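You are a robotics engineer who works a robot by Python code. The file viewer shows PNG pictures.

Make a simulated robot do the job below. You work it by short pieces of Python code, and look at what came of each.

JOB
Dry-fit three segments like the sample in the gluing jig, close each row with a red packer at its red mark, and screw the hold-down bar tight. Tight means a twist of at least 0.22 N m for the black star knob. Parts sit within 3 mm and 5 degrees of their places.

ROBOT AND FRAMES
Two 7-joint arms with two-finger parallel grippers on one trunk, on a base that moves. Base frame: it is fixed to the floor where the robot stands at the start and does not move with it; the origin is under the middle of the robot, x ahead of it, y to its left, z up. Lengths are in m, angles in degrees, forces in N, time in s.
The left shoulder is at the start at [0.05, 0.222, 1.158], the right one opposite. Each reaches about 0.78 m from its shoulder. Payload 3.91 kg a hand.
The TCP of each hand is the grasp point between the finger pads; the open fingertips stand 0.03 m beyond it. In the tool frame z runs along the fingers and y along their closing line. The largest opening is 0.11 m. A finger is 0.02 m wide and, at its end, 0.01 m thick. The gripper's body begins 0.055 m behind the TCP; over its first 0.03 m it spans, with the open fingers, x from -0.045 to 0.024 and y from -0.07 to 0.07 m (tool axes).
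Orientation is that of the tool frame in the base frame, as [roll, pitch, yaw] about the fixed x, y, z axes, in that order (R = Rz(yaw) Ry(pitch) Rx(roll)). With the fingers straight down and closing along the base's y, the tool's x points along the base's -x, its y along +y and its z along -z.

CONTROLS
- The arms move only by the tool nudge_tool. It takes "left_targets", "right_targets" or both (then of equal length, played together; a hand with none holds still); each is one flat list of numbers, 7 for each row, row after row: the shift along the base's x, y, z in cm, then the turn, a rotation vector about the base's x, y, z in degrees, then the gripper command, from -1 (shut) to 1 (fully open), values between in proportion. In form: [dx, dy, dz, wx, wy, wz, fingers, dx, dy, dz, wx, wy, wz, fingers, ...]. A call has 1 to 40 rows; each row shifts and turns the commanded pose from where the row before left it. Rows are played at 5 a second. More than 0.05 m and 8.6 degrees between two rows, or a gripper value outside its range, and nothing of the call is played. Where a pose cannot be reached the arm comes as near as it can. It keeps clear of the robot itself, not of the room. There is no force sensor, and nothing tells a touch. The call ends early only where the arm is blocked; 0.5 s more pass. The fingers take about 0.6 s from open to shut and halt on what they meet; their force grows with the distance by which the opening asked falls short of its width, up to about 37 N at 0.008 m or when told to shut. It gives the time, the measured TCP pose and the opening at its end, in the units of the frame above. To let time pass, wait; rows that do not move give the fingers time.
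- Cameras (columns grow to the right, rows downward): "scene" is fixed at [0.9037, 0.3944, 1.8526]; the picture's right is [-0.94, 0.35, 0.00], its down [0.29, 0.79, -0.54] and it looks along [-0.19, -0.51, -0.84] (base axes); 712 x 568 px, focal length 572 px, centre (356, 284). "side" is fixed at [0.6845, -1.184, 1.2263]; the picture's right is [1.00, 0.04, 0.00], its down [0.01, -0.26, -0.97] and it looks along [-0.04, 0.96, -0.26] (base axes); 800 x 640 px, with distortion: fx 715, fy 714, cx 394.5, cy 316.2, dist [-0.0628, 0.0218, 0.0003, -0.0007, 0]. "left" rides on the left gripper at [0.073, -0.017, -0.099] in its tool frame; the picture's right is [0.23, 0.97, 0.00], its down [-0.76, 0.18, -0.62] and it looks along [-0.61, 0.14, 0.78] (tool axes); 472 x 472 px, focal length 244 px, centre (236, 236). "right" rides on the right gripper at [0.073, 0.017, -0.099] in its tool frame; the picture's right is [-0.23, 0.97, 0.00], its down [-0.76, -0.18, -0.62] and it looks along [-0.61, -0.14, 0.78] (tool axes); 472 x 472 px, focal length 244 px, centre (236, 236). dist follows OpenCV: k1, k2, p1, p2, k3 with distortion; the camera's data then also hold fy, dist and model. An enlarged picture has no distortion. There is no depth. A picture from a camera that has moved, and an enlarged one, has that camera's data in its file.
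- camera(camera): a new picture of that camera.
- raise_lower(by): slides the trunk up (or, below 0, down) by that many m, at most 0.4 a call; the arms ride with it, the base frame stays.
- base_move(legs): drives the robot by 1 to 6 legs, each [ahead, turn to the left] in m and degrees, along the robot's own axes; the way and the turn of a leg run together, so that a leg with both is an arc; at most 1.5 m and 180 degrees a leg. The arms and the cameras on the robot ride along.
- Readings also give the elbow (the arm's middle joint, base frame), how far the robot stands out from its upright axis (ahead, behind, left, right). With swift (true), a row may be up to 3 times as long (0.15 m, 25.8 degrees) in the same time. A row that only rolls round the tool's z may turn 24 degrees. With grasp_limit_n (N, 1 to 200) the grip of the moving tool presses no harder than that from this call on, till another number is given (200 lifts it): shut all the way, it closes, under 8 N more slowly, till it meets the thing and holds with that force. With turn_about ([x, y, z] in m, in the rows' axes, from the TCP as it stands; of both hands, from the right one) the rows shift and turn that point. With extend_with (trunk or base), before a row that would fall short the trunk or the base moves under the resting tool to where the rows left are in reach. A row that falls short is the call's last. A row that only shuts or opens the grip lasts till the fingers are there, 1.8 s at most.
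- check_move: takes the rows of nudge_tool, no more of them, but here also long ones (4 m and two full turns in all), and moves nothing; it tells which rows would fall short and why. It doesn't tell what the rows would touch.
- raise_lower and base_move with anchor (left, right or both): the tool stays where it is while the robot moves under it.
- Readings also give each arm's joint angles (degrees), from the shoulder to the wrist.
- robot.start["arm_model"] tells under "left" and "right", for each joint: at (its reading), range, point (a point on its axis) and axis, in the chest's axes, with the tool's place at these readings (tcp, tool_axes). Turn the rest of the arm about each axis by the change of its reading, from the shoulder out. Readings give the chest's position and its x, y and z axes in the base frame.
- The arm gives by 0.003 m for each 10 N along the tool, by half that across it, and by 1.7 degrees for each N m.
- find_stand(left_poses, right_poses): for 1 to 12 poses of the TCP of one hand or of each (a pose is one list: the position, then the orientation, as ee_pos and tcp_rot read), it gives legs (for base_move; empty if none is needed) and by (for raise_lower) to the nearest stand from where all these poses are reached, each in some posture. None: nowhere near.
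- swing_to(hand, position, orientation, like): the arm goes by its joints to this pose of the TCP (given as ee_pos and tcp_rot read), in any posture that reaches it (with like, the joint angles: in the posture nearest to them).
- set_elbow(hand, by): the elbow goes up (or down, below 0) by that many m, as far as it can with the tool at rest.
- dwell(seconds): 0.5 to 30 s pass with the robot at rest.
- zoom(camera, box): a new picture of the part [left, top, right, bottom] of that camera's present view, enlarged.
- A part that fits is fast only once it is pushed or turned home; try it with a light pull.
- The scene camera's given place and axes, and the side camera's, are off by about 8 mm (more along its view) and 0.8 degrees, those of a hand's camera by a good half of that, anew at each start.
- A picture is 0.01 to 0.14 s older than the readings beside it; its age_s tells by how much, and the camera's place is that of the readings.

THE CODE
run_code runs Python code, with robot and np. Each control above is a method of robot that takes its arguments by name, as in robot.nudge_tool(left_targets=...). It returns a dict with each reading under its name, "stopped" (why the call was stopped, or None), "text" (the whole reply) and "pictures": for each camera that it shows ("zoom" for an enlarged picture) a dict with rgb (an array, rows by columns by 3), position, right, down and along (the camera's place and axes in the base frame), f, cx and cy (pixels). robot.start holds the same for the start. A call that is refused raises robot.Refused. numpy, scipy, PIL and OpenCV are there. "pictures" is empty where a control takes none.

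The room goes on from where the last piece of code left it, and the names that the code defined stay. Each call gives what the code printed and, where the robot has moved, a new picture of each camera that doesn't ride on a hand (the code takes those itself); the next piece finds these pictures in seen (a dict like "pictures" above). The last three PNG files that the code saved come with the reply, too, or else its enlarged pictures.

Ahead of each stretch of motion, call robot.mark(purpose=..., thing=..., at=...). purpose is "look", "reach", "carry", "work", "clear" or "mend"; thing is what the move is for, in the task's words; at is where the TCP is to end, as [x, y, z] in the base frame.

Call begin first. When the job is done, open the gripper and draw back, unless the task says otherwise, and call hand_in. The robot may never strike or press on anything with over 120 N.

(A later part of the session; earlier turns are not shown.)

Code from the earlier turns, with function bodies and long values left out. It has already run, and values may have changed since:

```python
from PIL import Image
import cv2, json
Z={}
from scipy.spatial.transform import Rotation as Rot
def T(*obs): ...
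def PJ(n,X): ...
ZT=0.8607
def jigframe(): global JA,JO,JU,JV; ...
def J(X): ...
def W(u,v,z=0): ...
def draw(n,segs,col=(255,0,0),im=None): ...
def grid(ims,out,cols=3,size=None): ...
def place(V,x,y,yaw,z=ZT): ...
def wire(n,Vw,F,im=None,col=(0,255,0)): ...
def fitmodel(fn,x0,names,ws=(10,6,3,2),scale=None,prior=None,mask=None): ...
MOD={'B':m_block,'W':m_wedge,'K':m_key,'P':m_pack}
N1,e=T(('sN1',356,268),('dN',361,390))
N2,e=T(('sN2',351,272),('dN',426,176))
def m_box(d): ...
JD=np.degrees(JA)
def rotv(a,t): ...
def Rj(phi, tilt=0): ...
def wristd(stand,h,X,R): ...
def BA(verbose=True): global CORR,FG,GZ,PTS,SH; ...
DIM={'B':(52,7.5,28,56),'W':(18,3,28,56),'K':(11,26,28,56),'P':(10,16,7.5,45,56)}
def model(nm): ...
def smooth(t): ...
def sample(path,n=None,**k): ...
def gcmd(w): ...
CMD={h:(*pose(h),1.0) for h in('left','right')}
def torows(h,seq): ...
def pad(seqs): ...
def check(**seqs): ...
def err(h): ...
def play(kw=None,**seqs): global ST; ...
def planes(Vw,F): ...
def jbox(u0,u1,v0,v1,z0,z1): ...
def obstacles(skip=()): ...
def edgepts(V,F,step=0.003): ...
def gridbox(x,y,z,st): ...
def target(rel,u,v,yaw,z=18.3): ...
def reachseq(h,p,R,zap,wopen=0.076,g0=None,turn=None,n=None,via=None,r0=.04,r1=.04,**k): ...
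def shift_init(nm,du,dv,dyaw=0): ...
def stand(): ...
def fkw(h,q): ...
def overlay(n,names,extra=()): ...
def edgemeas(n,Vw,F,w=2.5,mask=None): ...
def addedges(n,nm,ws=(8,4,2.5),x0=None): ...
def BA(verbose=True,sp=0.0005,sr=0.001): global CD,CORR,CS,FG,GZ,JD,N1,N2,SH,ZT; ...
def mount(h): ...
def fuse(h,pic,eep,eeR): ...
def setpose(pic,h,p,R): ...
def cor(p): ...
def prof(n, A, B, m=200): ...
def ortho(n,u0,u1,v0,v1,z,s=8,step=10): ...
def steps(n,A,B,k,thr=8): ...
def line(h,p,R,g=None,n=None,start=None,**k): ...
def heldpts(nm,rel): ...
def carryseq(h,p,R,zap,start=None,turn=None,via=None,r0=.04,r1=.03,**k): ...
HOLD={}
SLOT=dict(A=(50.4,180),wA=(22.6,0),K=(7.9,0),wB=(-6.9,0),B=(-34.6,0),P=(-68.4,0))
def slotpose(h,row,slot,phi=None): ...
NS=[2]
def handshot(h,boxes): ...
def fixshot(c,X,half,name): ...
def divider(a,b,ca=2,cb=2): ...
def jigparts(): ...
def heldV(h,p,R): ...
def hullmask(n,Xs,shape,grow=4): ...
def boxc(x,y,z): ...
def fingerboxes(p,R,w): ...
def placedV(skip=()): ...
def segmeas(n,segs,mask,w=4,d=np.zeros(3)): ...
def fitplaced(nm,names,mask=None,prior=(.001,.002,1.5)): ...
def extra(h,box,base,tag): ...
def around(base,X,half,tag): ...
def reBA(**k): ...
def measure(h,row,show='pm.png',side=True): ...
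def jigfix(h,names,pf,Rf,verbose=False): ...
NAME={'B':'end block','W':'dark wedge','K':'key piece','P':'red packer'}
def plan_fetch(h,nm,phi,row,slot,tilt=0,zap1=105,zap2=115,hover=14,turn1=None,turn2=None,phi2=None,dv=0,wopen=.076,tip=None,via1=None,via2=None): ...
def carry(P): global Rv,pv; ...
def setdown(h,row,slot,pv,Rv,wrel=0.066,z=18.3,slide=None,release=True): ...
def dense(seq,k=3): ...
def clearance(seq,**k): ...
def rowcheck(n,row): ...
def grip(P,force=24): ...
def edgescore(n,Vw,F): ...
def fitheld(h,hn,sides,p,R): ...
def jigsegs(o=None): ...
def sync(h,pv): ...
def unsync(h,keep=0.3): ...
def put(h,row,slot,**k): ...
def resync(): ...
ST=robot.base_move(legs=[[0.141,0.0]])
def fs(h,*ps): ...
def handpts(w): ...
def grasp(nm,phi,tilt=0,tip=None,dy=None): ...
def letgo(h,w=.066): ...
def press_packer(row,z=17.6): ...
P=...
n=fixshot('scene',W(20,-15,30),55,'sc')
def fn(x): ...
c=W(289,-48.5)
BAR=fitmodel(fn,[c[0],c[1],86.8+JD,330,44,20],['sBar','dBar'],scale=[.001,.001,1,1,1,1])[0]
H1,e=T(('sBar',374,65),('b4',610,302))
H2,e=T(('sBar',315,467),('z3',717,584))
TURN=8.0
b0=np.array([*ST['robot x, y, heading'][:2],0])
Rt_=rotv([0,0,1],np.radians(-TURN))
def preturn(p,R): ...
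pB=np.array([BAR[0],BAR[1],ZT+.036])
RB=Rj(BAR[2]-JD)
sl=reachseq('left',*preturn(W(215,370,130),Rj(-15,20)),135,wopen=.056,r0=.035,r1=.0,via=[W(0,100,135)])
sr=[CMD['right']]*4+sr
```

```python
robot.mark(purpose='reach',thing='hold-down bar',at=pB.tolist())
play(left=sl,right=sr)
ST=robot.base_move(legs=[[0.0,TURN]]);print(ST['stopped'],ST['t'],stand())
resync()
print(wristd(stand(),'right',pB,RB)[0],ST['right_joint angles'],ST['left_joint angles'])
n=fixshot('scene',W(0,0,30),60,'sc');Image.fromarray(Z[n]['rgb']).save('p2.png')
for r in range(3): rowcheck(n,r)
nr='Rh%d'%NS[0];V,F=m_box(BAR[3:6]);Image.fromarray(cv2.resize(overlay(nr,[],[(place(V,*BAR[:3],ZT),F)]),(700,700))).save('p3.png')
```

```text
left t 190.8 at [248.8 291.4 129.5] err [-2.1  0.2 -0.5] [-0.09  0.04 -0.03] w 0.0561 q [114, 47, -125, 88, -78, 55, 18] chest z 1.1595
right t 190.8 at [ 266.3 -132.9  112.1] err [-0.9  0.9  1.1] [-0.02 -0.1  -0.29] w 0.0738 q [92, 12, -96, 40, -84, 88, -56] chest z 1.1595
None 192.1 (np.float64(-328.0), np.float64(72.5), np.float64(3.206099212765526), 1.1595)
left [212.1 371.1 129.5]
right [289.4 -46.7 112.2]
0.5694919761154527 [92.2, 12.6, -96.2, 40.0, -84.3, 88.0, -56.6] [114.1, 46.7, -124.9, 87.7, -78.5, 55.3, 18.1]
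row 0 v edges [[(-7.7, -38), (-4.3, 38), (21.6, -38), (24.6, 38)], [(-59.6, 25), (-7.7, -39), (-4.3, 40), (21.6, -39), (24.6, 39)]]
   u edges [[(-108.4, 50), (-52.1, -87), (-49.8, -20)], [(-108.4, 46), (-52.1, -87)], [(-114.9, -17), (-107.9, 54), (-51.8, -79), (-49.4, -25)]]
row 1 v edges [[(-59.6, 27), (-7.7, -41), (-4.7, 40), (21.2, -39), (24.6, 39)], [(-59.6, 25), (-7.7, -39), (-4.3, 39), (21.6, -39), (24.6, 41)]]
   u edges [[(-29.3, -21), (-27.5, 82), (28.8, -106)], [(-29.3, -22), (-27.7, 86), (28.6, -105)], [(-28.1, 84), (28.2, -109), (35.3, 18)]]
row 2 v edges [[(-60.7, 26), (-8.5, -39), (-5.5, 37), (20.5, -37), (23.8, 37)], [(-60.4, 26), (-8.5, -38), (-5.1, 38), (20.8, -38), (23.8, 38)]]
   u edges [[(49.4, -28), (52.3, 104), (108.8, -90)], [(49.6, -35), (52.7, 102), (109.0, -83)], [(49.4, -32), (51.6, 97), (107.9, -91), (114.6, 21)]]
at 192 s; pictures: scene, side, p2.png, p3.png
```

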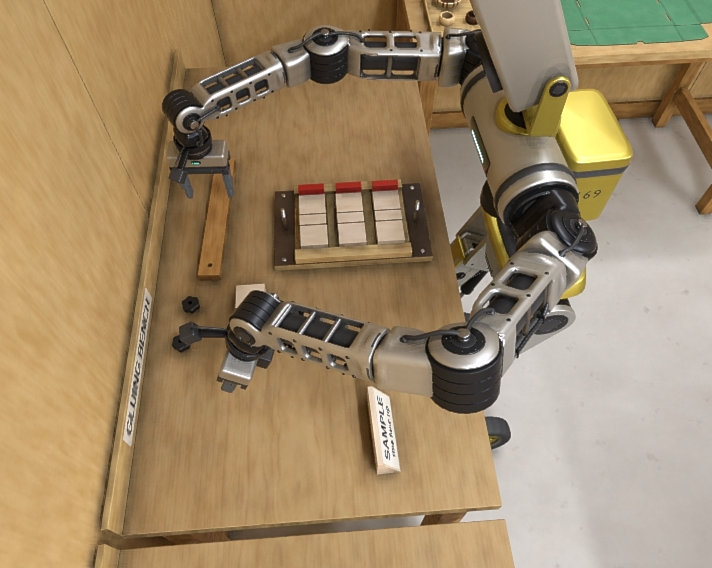

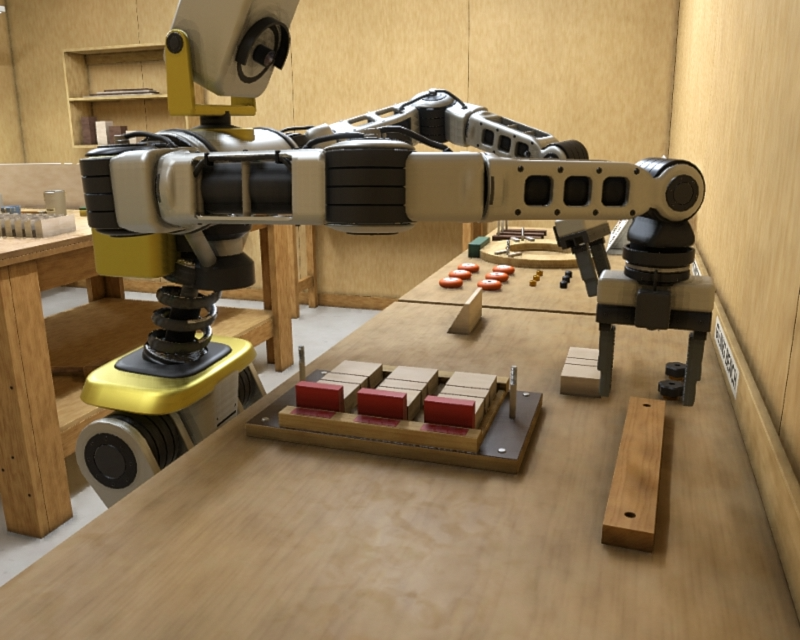

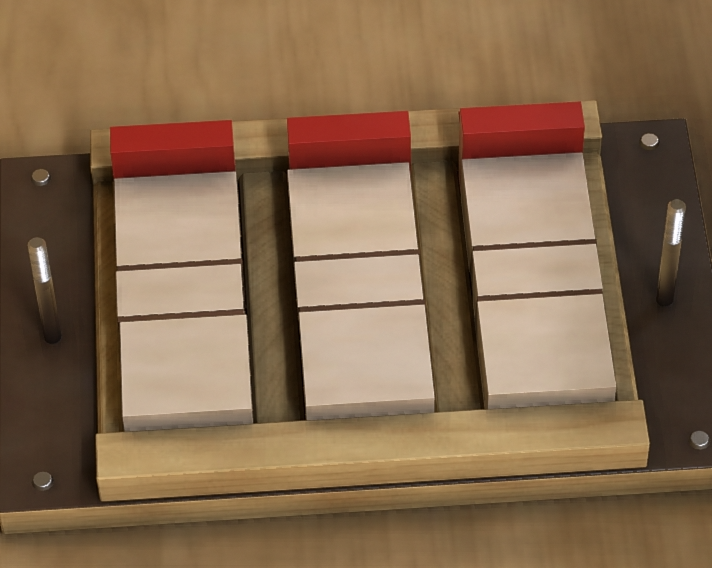

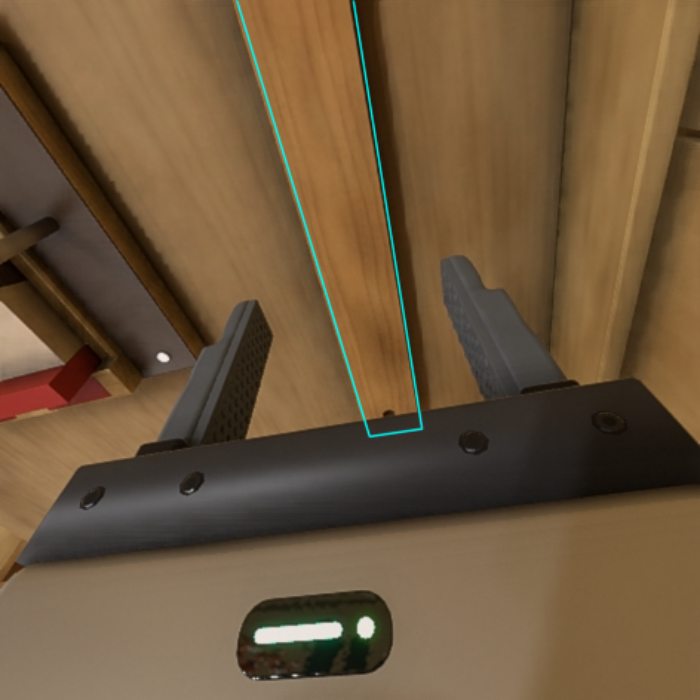

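```python
n=fixshot('side',W(0,0,40),95,'sd3');Image.fromarray(Z[n]['rgb']).save('p4.png')
MOD['H']=m_box;DIM['H']=(330.6,44,20);NAME['H']='hold-down bar'
pB=np.array([BAR[0],BAR[1],ZT+.0365])-JU*.001
Rp=rotv([0,0,1],np.radians(BAR[2]));relB=(np.array([0,0,.0365]),RB.T@Rp)
s1=line('right',pB,RB)+[(pB,RB,-1)]*2
SC=(PTS['T1']+PTS['T2'])/2;d=PTS['T2']-PTS['T1'];SY=np.degrees(np.arctan2(d[1],d[0]))-JD;print(J(SC),SY)
pt,Rt=target(relB,*J(SC)[:2],SY,46)
s2=carryseq('right',pt+[0,0,.048],Rt,150,start=s1[-1],r0=.04,r1=.015,w=6.5)
print(len(s2),check(right=s1+s2),clearance(s1[:-2]),clearance(s2,skip=['bar'],held=heldpts('H',relB),w=.044,top=6))
print([J(x[0]).astype(int).tolist() for x in s2])
```

```text
[ 0.1  8.  84. ] 0.06446738853032663
18 every row is in reach [('hand', 'bar', 13.9, '5/10'), ('hand', 'rail', 43.4, '10/10'), ('hand', 'wall', 69.4, '10/10'), ('hand', 'plate', 70.7, '10/10')] [('load', 'T1', 17.2, '51/52'), ('load', 'T2', 17.4, '50/52'), ('load', 'N1', 32.7, '1/52'), ('hand', 'T2', 35.9, '18/52'), ('load', 'sample', 37.3, '5/52'), ('hand', 'P3', 37.5, '52/52')]
[[289, -48, 54], [289, -48, 84], [286, -48, 122], [266, -44, 141], [246, -40, 147], [225, -36, 149], [204, -32, 150], [183, -28, 150], [163, -23, 150], [142, -19, 150], [121, -15, 150], [101, -11, 150], [80, -7, 150], [59, -3, 150], [39, 0, 150], [18, 4, 149], [2, 7, 141], [0, 8, 130]]
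at 192 s; pictures: scene, side, p4.png
```

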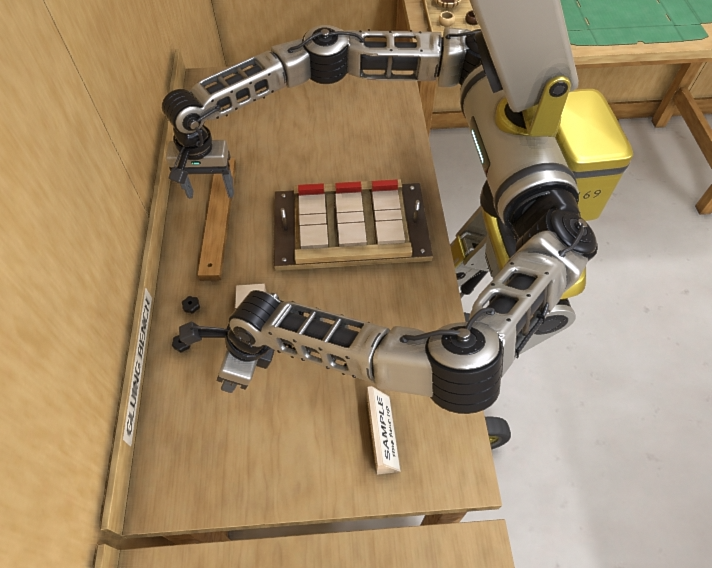

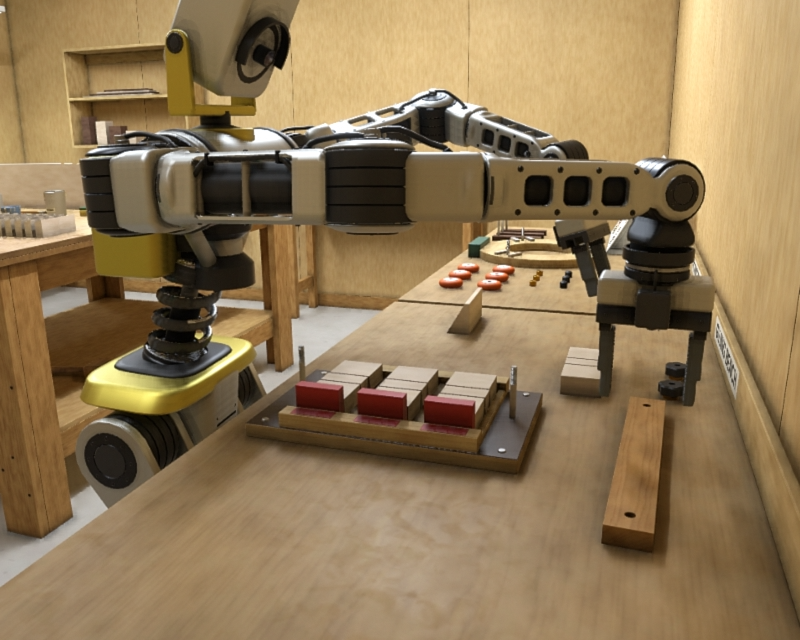

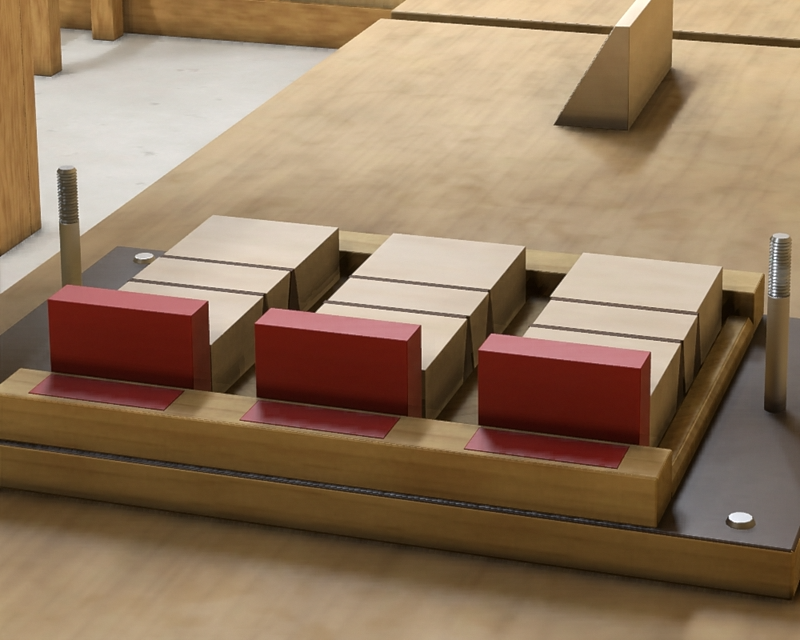

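```python
s2=carryseq('right',pt+[0,0,.051],Rt,152,start=s1[-1],r0=.04,r1=.015,w=6.5)
robot.mark(purpose='reach',thing='hold-down bar',at=pB.tolist())
play(dict(grasp_limit_n=200),right=s1);assert 0.039<ST['right_gripper_width']<0.046
HOLD['right']=('H',relB)
robot.mark(purpose='carry',thing='hold-down bar onto the studs',at=pt.tolist())
play(right=s2)
def barmeasure(tag='pb.png'):
    global BP
    names,pf,Rf=handshot('right',[[90,0,380,290]]);V,F=model('H');rel=HOLD['right'][1]
    c=pf+Rf@rel[0];Rp=Rf@rel[1];ns=[]
    for s in(1,-1):
        X=c+Rp@[s*.135,0,.005];ns+=[fixshot('scene',X,28,'bs%d'%s),fixshot('side',X,42,'bd%d'%s)]
    def fn(x): return (V@Rp.T)@Rot.from_rotvec(np.radians(x[3:])).as_matrix().T+c+x[:3],F
    x,r,k=fitmodel(fn,np.zeros(6),ns,ws=(14,9,5,3,2.5),scale=[.001]*3+[.3]*3,prior=[.003]*3+[.3,.5,.5])
    R2=Rot.from_rotvec(np.radians(x[3:])).as_matrix()@Rp;c2=c+x[:3];print('fit',r,k,'centre',J(c2),'hand',J(pf),'cmd',J(CMD['right'][0]))
    hs=[c2+R2@[s*.14025,0,0] for s in(1,-1)];print('holes (underside)',[J(h) for h in hs],'studs',J(PTS['T2']),J(PTS['T1']),'roll',np.degrees(R2[:,2]@JV).round(2))
    ims=[]
    for n in ns:
        im=wire(n,*fn(x))
        for s in(1,-1):
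            ring=[c2+R2@[s*.14025+.0052*np.cos(a),.0052*np.sin(a),.02] for a in np.linspace(0,2*np.pi,17)];im=draw(n,list(zip(ring[:-1],ring[1:])),(0,255,255),im)
        for t in('T1','T2'):
            ring=[PTS[t]+[.004*np.cos(a),.004*np.sin(a),-.001] for a in np.linspace(0,2*np.pi,17)];im=draw(n,list(zip(ring[:-1],ring[1:])),(255,0,255),im)
        ims.append(im)
    grid(ims,tag,2,(712,568));BP=(c2,R2);return pf,Rf
pf,Rf=barmeasure()
```

```text
right t 194.2 at [290.2 -48.3  34.1] err [ 0.9  0.3 -2.4] [ 0.    0.   -0.09] w 0.0431 q [85, 11, -98, 36, -86, 81, -58] chest z 1.1595
right t 198.2 at [ -1.9   9.2 132.8] err [-2.   1.2 -0.7] [-0.    0.1   0.04] w 0.0 q [103, 33, -98, 124, -81, 83, 94] chest z 1.1566
fit 0.27 252 centre [-3.7  8.5 95.2] hand [ -0.9  10.  132.6] cmd [  0.1   8.  133.5]
holes (underside) [array([136.5,   9.4,  97.2]), array([-144. ,    7.6,   93.2])] studs [140.5   8.2  84.3] [-140.3    7.9   83.8] roll 8.41
at 198 s; pictures: scene, side, pb.png
```

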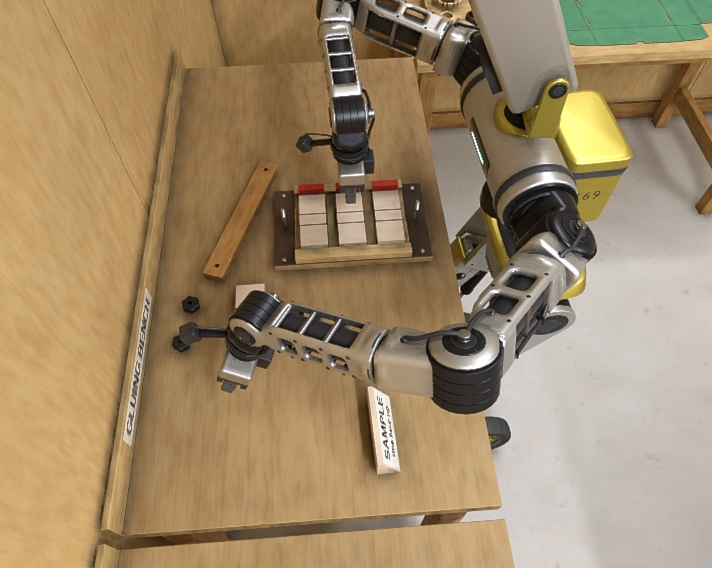

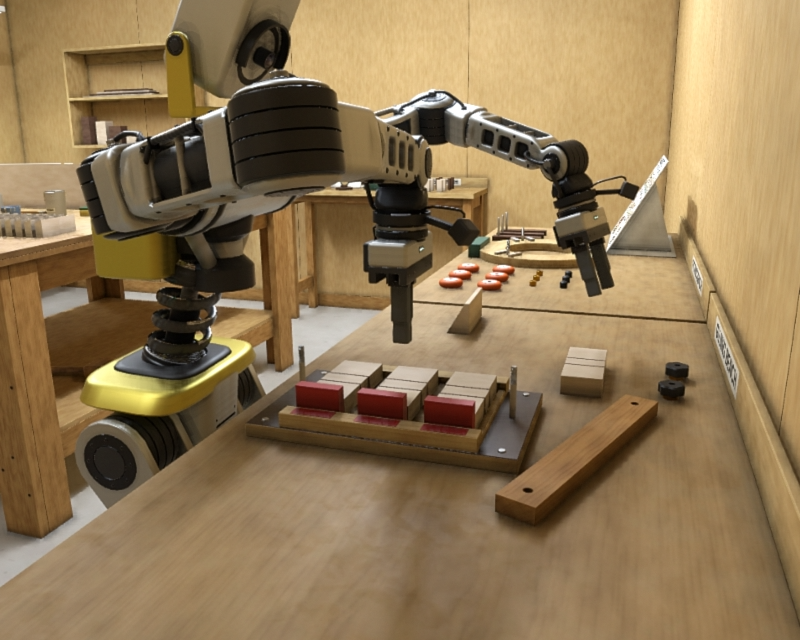

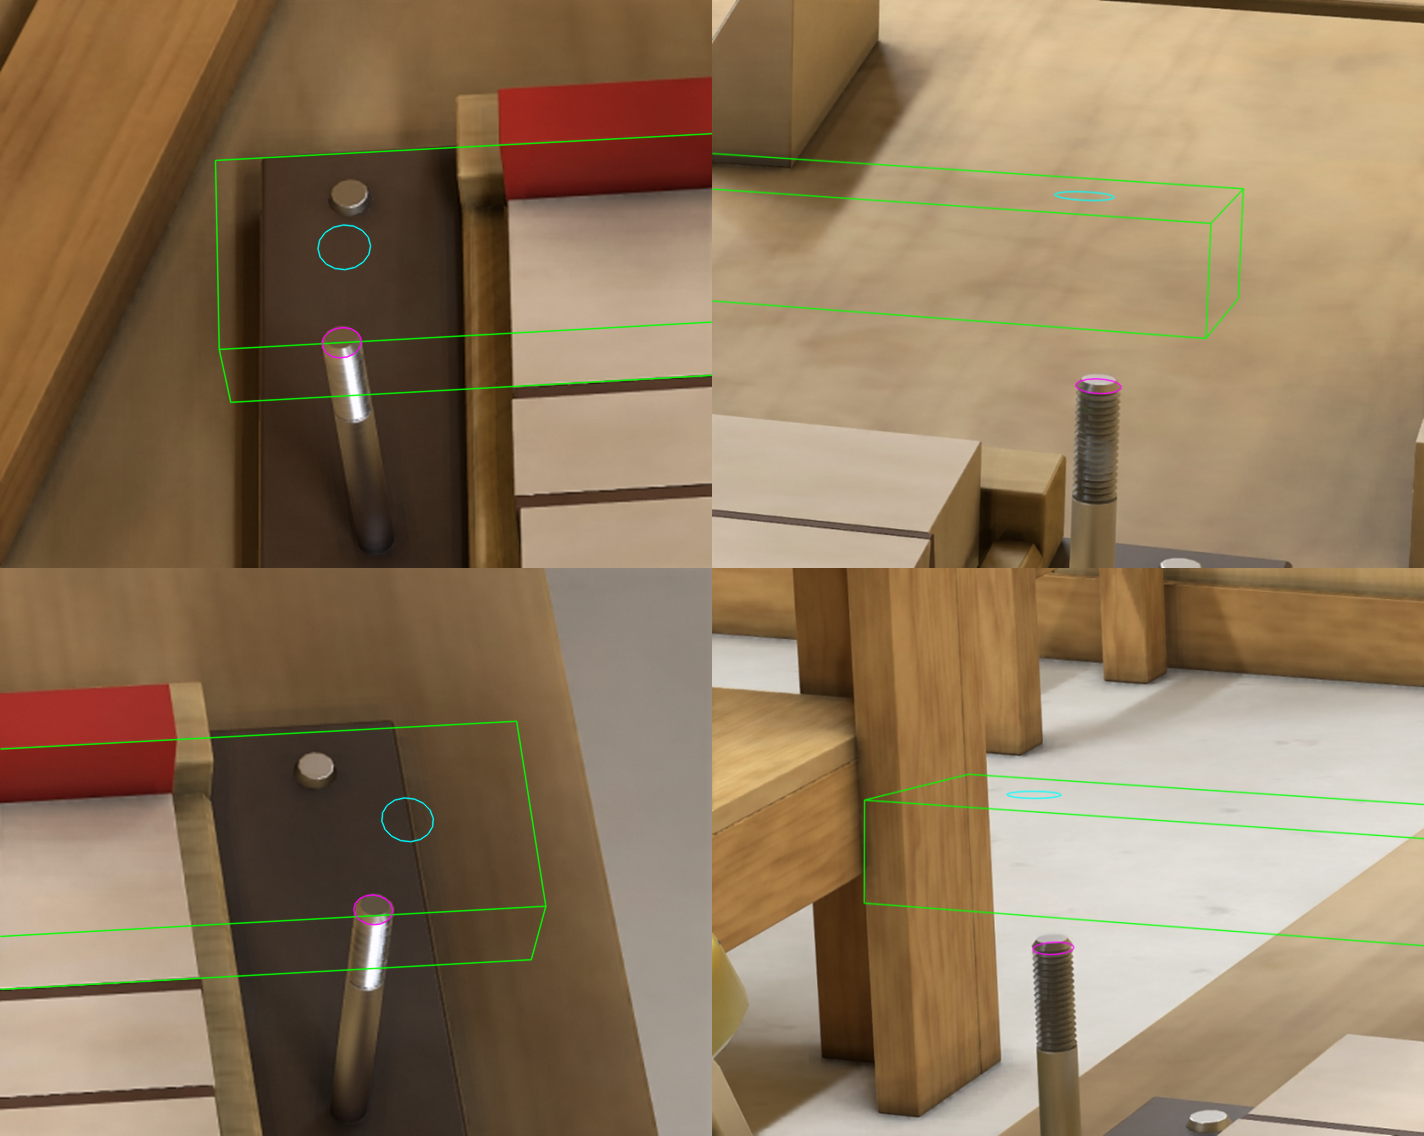

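```python
HOLD['right']=None
Z['Sn']=dict(seen['scene']);Z['Dn']=dict(seen['side'])
a=T(('Sn',266,171),('Dn',527,490));b=T(('Sn',217,266),('Dn',635,403));print(J(a[0]),J(b[0]),a[1],b[1])
c=(a[0]+b[0])/2;d=b[0]-a[0]
n1=fixshot('scene',c,75,'sBar2');n2=fixshot('side',c,80,'dBar2')
V,F=model('H')
x,r,k=fitmodel(lambda x:(place(V,*x[:3],x[3]),F),[c[0],c[1],np.degrees(np.arctan2(d[1],d[0])),ZT],[n1,n2],ws=(14,8,4,2.5),scale=[.001,.001,1,.001]);print(J([x[0],x[1],x[3]]),x[2]-JD,r,k)
BAR=np.r_[x[:3],330.6,44,20]
grid([wire(n1,place(V,*x[:3],ZT),F),wire(n2,place(V,*x[:3],ZT),F)],'p3.png',2)
n=fixshot('scene',W(0,0,30),60,'sc')
for r in range(3): rowcheck(n,r)
n=fixshot('side',(N1+N2)/2,28,'dN2');m=fixshot('scene',N1,22,'sN1b');print(PJ(n,[N1,N2]),PJ(m,N1));grid([Z[n]['rgb'],Z[m]['rgb']],'p4.png',2)
print(ST['text'])
```

```text
[ 184.8 -166.1   17.4] [283.5  95.3  19.2] [0.0003, 0.0003] [0.0009, 0.0009]
[234.6 -38.1  -0.1] 69.67615331192906 0.23 699
row 0 v edges [[(-7.4, -38), (-4.3, 37), (21.6, -38), (24.6, 38)], [(-59.6, 25), (-7.7, -40), (-4.3, 40), (21.6, -39), (24.6, 39)]]
   u edges [[(-108.4, 48), (-52.1, -83), (-49.8, -20)], [(-108.4, 45), (-52.1, -86)], [(-114.8, -15), (-107.9, 55), (-51.8, -80), (-49.4, -25)]]
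row 1 v edges [[(-59.6, 26), (-7.7, -42), (-4.7, 40), (21.2, -39), (24.6, 39)], [(-7.7, -40), (-4.3, 38), (21.2, -37), (24.6, 39)]]
   u edges [[(-29.3, -22), (-27.5, 80), (-14.7, -62), (7.8, 78), (28.8, -86)], [(-29.3, -22), (-27.7, 86), (28.6, -99)], [(-28.1, 83), (28.2, -106), (35.3, 19)]]
row 2 v edges [[(-8.5, -36), (-5.5, 35), (20.5, -34), (23.8, 33)], [(-8.5, -37), (-5.5, 34), (20.8, -35), (23.8, 34)]]
   u edges [[(49.4, -26), (52.3, 97), (108.8, -83)], [(49.6, -35), (52.7, 94), (109.0, -73)], [(49.4, -27), (51.6, 88), (107.9, -81), (114.6, 21)]]
[[373.3785 426.9308]
 [436.0951 219.9426]] [[362.4386 293.5537]]
t: 198.2
left_ee_pos: [0.9569, -0.0427, 0.9882]
left_tcp_rot: [179.8, -20.0, -30.7]
left_gripper_width: 0.0561
left_joint angles: [114.4, 46.7, -124.8, 87.7, -78.3, 55.7, 18.0]
left_elbow: [0.6944, 0.1771, 1.2391]
right_ee_pos: [0.6528, -0.3323, 0.9915]
right_tcp_rot: [180.0, 0.1, -15.8]
right_gripper_width: 0.0
right_joint angles: [103.4, 32.7, -98.5, 124.4, -81.2, 82.9, 93.5]
right_elbow: [0.5732, -0.6071, 1.2164]
right joints allow a turn about the tool's z of: [80.0, -260.0]
trunk travel left (down, up): [-0.401, 0.081]
robot x, y, heading: [0.3572, -0.1823, -12.7]
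stands out: [0.614, 0.293, 0.501, 0.427]
chest position: [0.3558, -0.183, 1.1566]
chest axes: [[0.9759, -0.2183, 0.0], [0.2183, 0.9759, 0.0], [0.0, 0.0, 1.0]]
at 198 s; pictures: p3.png, p4.png
```

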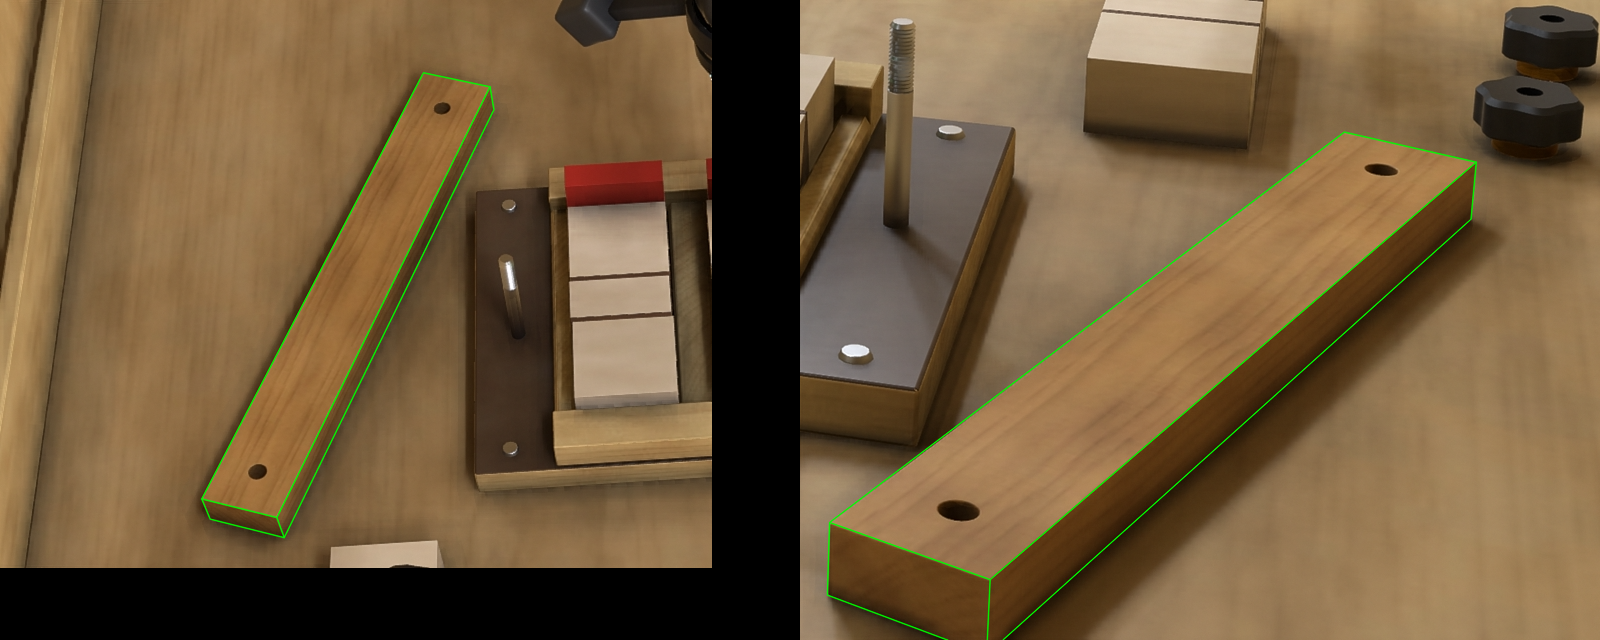

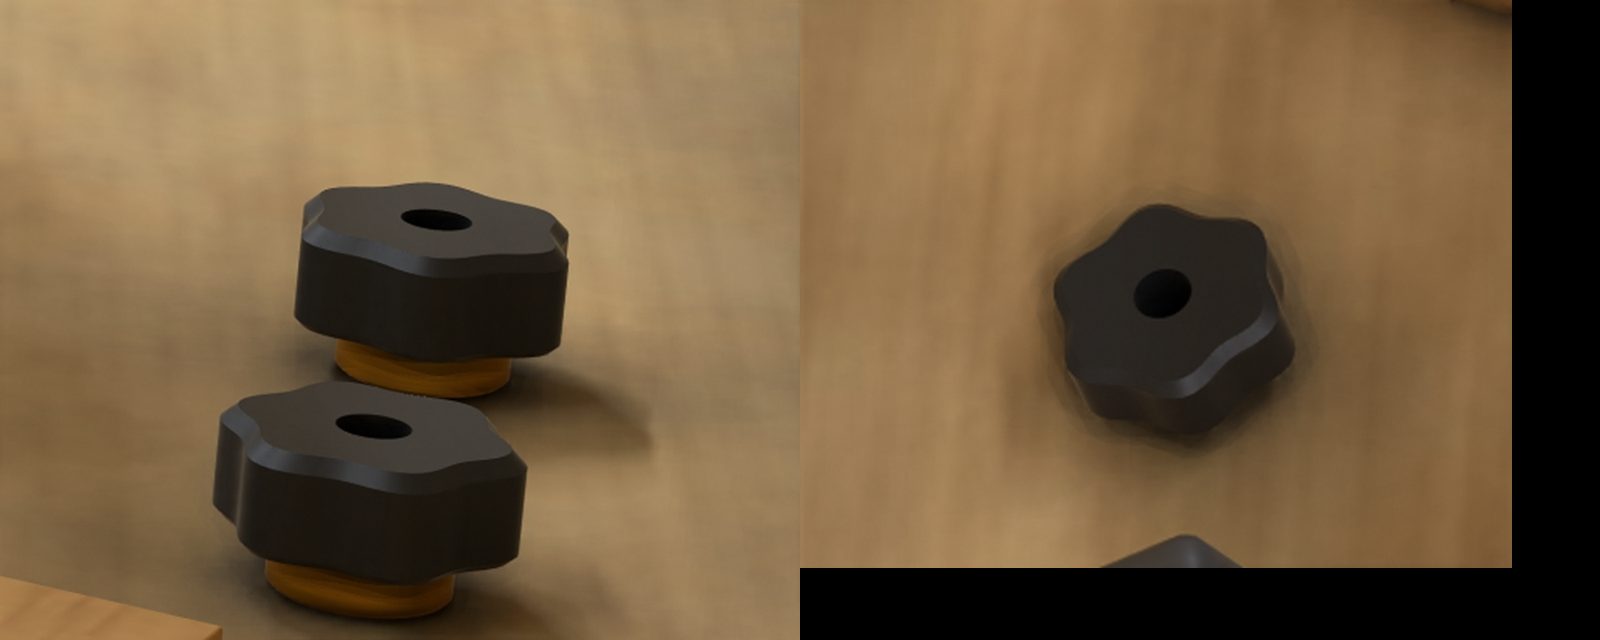

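```python
pB=np.array([BAR[0],BAR[1],ZT+.035]);RB=Rj(BAR[2]-JD)
Rp=rotv([0,0,1],np.radians(BAR[2]));relB=(np.array([0,0,.0345]),RB.T@Rp)
s=reachseq('right',pB+[0,0,.0],RB,134,wopen=.066,r0=.0,r1=.04)
print(len(s),check(right=s),clearance(s))
robot.mark(purpose='mend',thing='hold-down bar that slipped out',at=pB.tolist())
play(dict(grasp_limit_n=200),right=s+[(pB,RB,-1)]*3);assert 0.039<ST['right_gripper_width']<0.046
HOLD['right']=('H',relB)
names,pf,Rf=handshot('right',[[110,60,370,320]]);n=fixshot('side',pB-[0,0,.02],45,'sd');im0=[wire(m,*heldV('right',pf,Rf)) for m in(names[1],n)]
play(right=line('right',pB+[0,0,.02],RB,v0=.006,v1=.006,v=.012))
names,pf,Rf=handshot('right',[[110,60,370,320]]);n=fixshot('side',pB,85,'sd');im1=[wire(m,*heldV('right',pf,Rf)) for m in(names[1],n)]
grid(im0+im1,'p3.png',2)
```

```text
13 every row is in reach [('hand', 'bar', 11.0, '32/37'), ('hand', 'T2', 16.5, '22/37'), ('hand', 'plate', 19.5, '37/37'), ('hand', 'P2', 41.0, '5/37')]
right t 202.3 at [234.6 -38.4  35.6] err [-0.  -0.2  0.6] [ 0.15 -0.16 -0.27] w 0.0434 q [87, 22, -100, 64, -88, 79, -24] chest z 1.1565
right t 203.1 at [234.7 -37.1  54.5] err [ 0.1  1.1 -0.5] [ 0.15 -0.16 -0.27] w 0.0434 q [89, 23, -99, 66, -87, 81, -24] chest z 1.1565
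at 203 s; pictures: scene, side, p3.png
```

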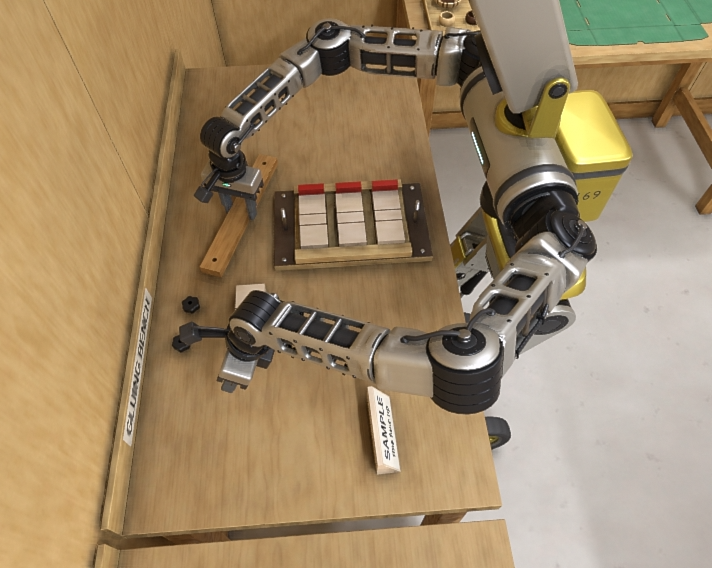

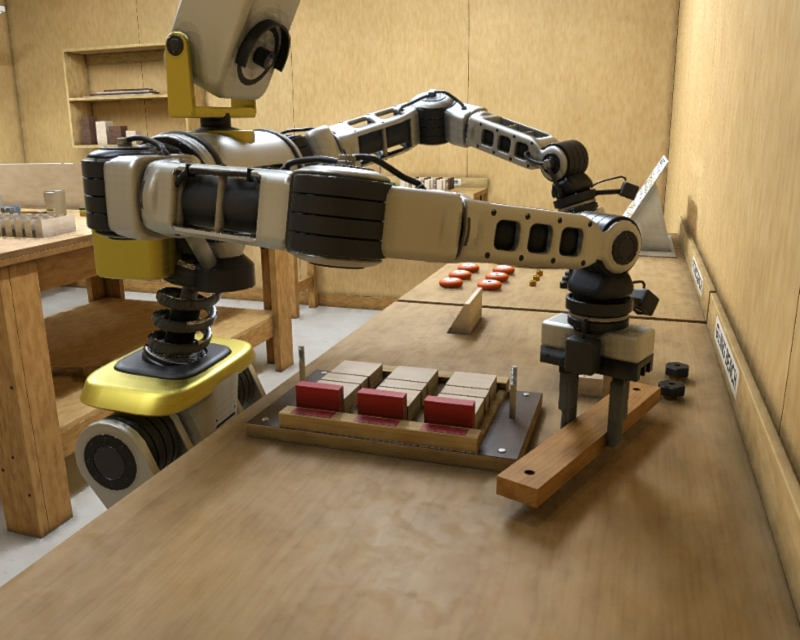

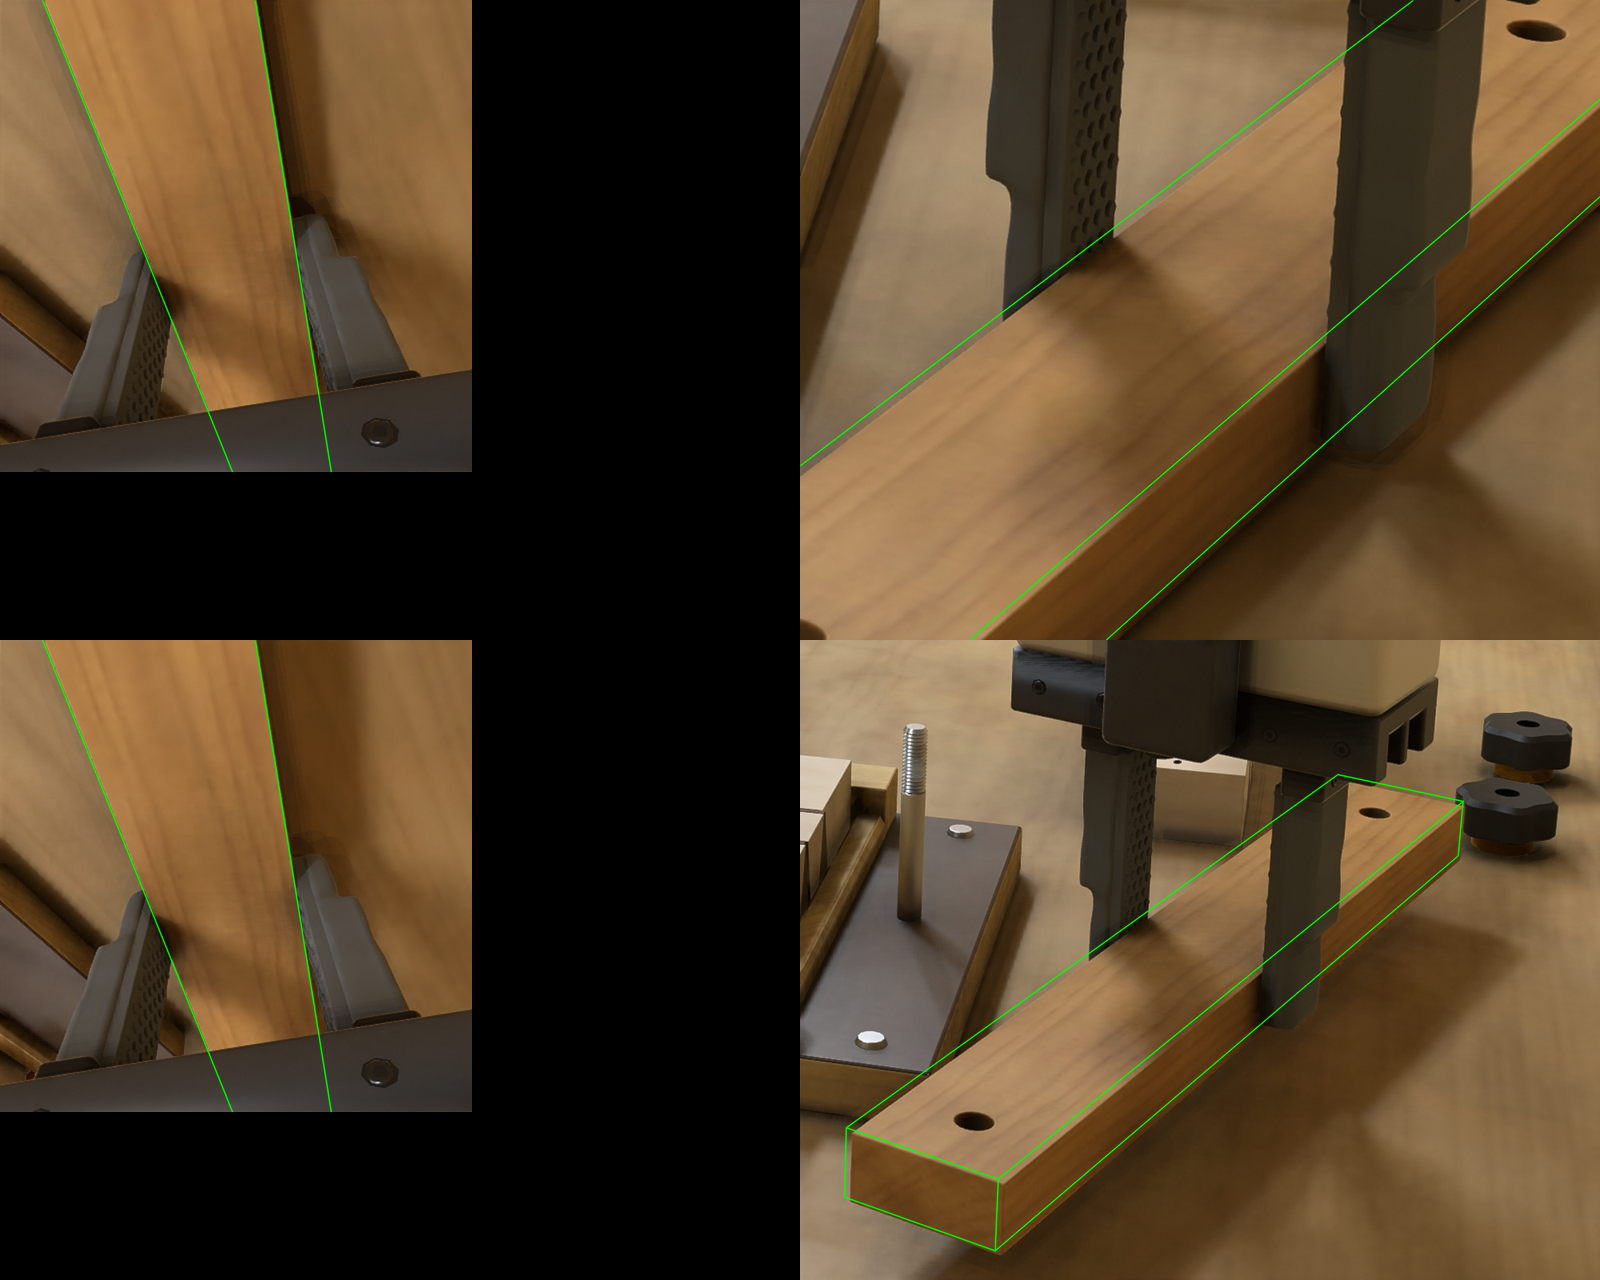

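```python
play(dict(grasp_limit_n=36),right=[CMD['right']])
print(ST['text'][-400:])
```

```text
right t 203.4 at [234.9 -37.2  54.5] err [ 0.3  0.9 -0.5] [ 0.15 -0.16 -0.27] w 0.0434 q [89, 23, -99, 66, -87, 81, -24] chest z 1.1565
.9, -98.9, 65.6, -87.2, 80.8, -23.5]
right_elbow: [0.61, -0.565, 1.1472]
right joints allow a turn about the tool's z of: [190.0, -140.0]
trunk travel left (down, up): [-0.401, 0.081]
robot x, y, heading: [0.3572, -0.1823, -12.7]
stands out: [0.625, 0.293, 0.501, 0.387]
chest position: [0.3559, -0.1831, 1.1565]
chest axes: [[0.9759, -0.2183, -0.0001], [0.2183, 0.9759, 0.0], [0.0001, -0.0001, 1.0]]
at 203 s; pictures: scene, side
```

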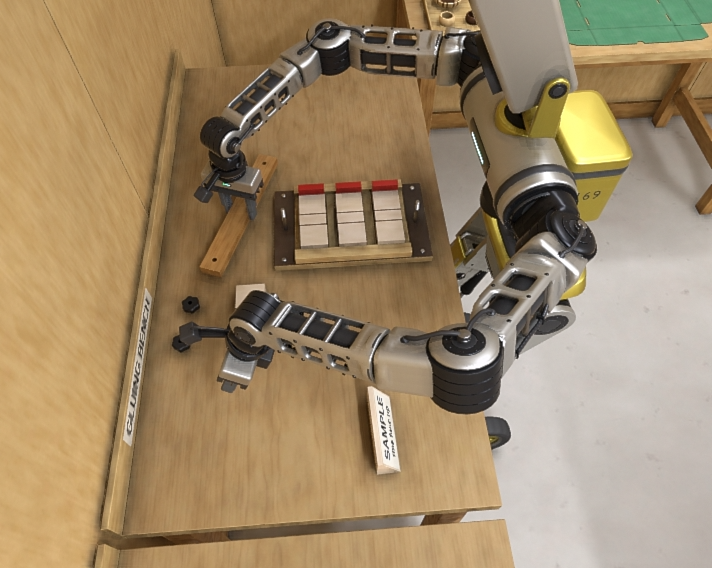

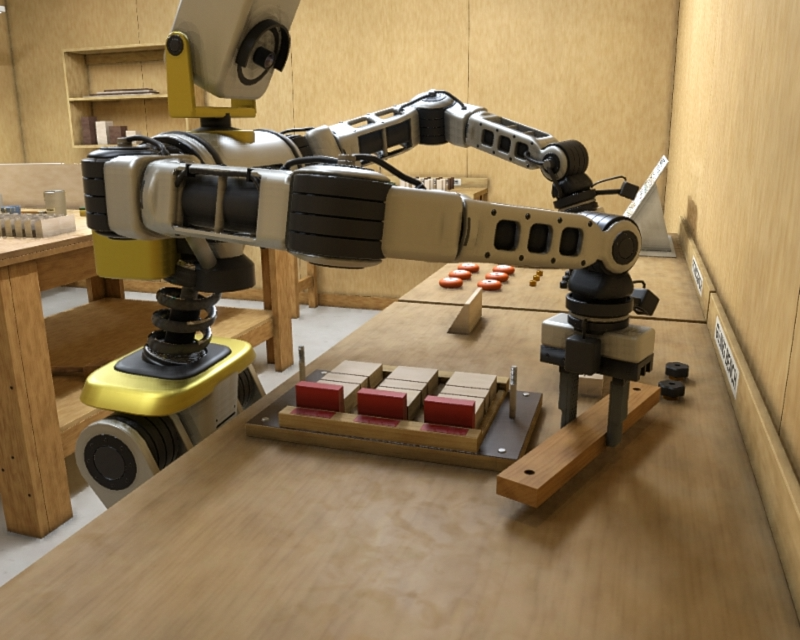

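```python
relB=(np.array([0,0,.0355]),relB[1]);HOLD['right']=('H',relB)
pt,Rt=target(relB,*J(SC)[:2],SY,46)
s2=carryseq('right',pt+[0,0,.049],Rt,142,r0=.02,r1=.01,w=4.0,v=.02,v0=.005,v1=.004,acc=.005)
print(len(s2),check(right=s2),clearance(s2,skip=['bar'],held=np.concatenate([heldpts('H',relB),gridbox((-.165,.165),(-.022,.022),(0,0.0001),.004)@relB[1].T+relB[0]]),w=.044,top=4))
robot.mark(purpose='carry',thing='hold-down bar onto the studs',at=pt.tolist())
play(right=s2)
assert ST['right_gripper_width']>0.039
pf,Rf=barmeasure()
```

```text
24 every row is in reach [('load', 'T1', 11.0, '70/70'), ('load', 'T2', 11.0, '70/70'), ('load', 'plate', 16.8, '1/70'), ('hand', 'T2', 27.8, '20/70')]
right t 208.6 at [  0.6   9.6 131.3] err [0.5 1.6 0.8] [-0.1   0.3   0.14] w 0.0001 q [102, 33, -98, 124, -82, 83, 93] chest z 1.1593
Traceback (most recent call last):
  File "code88", line 7, in <module>
    assert ST['right_gripper_width']>0.039
           ^^^^^^^^^^^^^^^^^^^^^^^^^^^^^^^
AssertionError
at 209 s; pictures: scene, side
```

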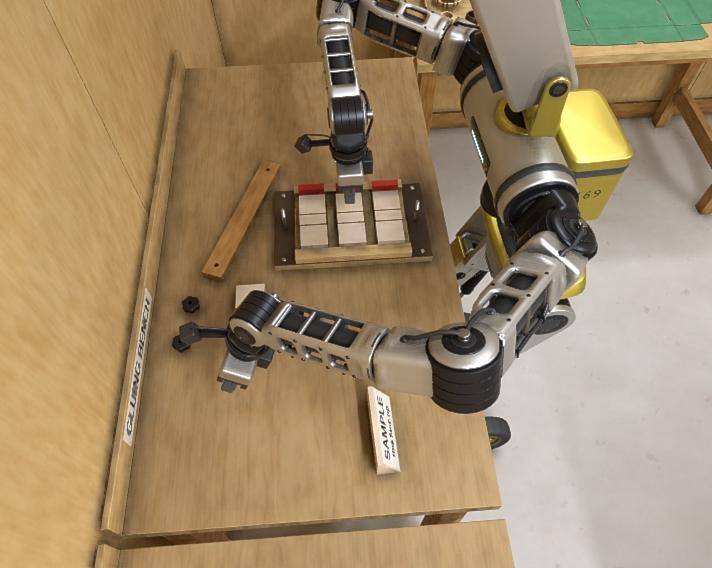

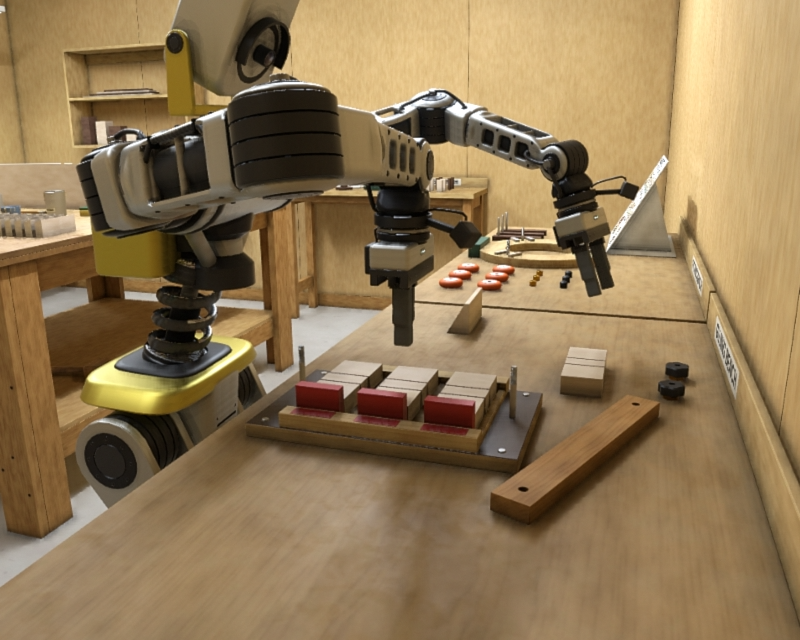

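```python
HOLD['right']=None
def findbar(u,v,yaw):
    global BAR
    c=W(u,v,10);n1=fixshot('scene',c,75,'sBar2');n2=fixshot('side',c,110 if abs(yaw)<30 else 85,'dBar2');V,F=model('H')
    x,r,k=fitmodel(lambda x:(place(V,*x[:3],x[3]),F),[c[0],c[1],yaw+JD,ZT],[n1,n2],ws=(16,12,8,4,2.5),scale=[.001,.001,1,.001]);print('bar',J([x[0],x[1],x[3]]),x[2]-JD,r,k)
    BAR=np.r_[x[:3],330.6,44,20];grid([wire(n1,place(V,*x[:3],ZT),F),wire(n2,place(V,*x[:3],ZT),F)],'p3.png',2)
findbar(231,-37,68)
from scipy.interpolate import CubicSpline
TB=12
RB=Rj(BAR[2]-JD,TB);Rp=rotv([0,0,1],np.radians(BAR[2]));o=np.array([BAR[0],BAR[1],ZT])
pB=o+[0,0,.0065]+Rp[:,0]*.0015-.03*RB[:,2];relB=(RB.T@(o-pB),RB.T@Rp)
c0=J(o);K=np.array([[c0[0],c0[1],BAR[2]-JD],[232,-105,50],[185,-150,20],[100,-152,0]]);cs=CubicSpline([0,1,2,3],K,bc_type='natural')
PR_=[target(relB,*cs(t),5) for t in np.linspace(0,3,200)]
low=[(a,b,-1) for a,b,f in sample((np.array([p for p,_ in PR_]),[r for _,r in PR_],np.linspace(0,1,200)),v=.022,w=5,v0=.005,v1=.004,acc=.005)]
s=reachseq('right',pB,RB,136,wopen=.066,r0=.0,r1=.04)
print(len(s),len(low),check(right=s+[(pB+[0,0,.005],RB,-1)]+low),clearance(s),clearance(low,skip=['bar'],held=heldpts('H',relB),w=.044))
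```

```text
bar [232.9 -38.3  -0.1] 68.36353276518349 0.22 692
13 18 every row is in reach [('hand', 'bar', 11.0, '33/37'), ('hand', 'plate', 16.3, '37/37'), ('hand', 'T2', 18.1, '22/37'), ('hand', 'P2', 37.1, '34/37')] [('hand', 'f-', 13.0, '52/52'), ('load', 'plate', 14.6, '1/52'), ('hand', 'plate', 14.7, '32/52'), ('hand', 'P2', 22.3, '45/52')]
at 209 s; pictures: scene, side, p3.png
```

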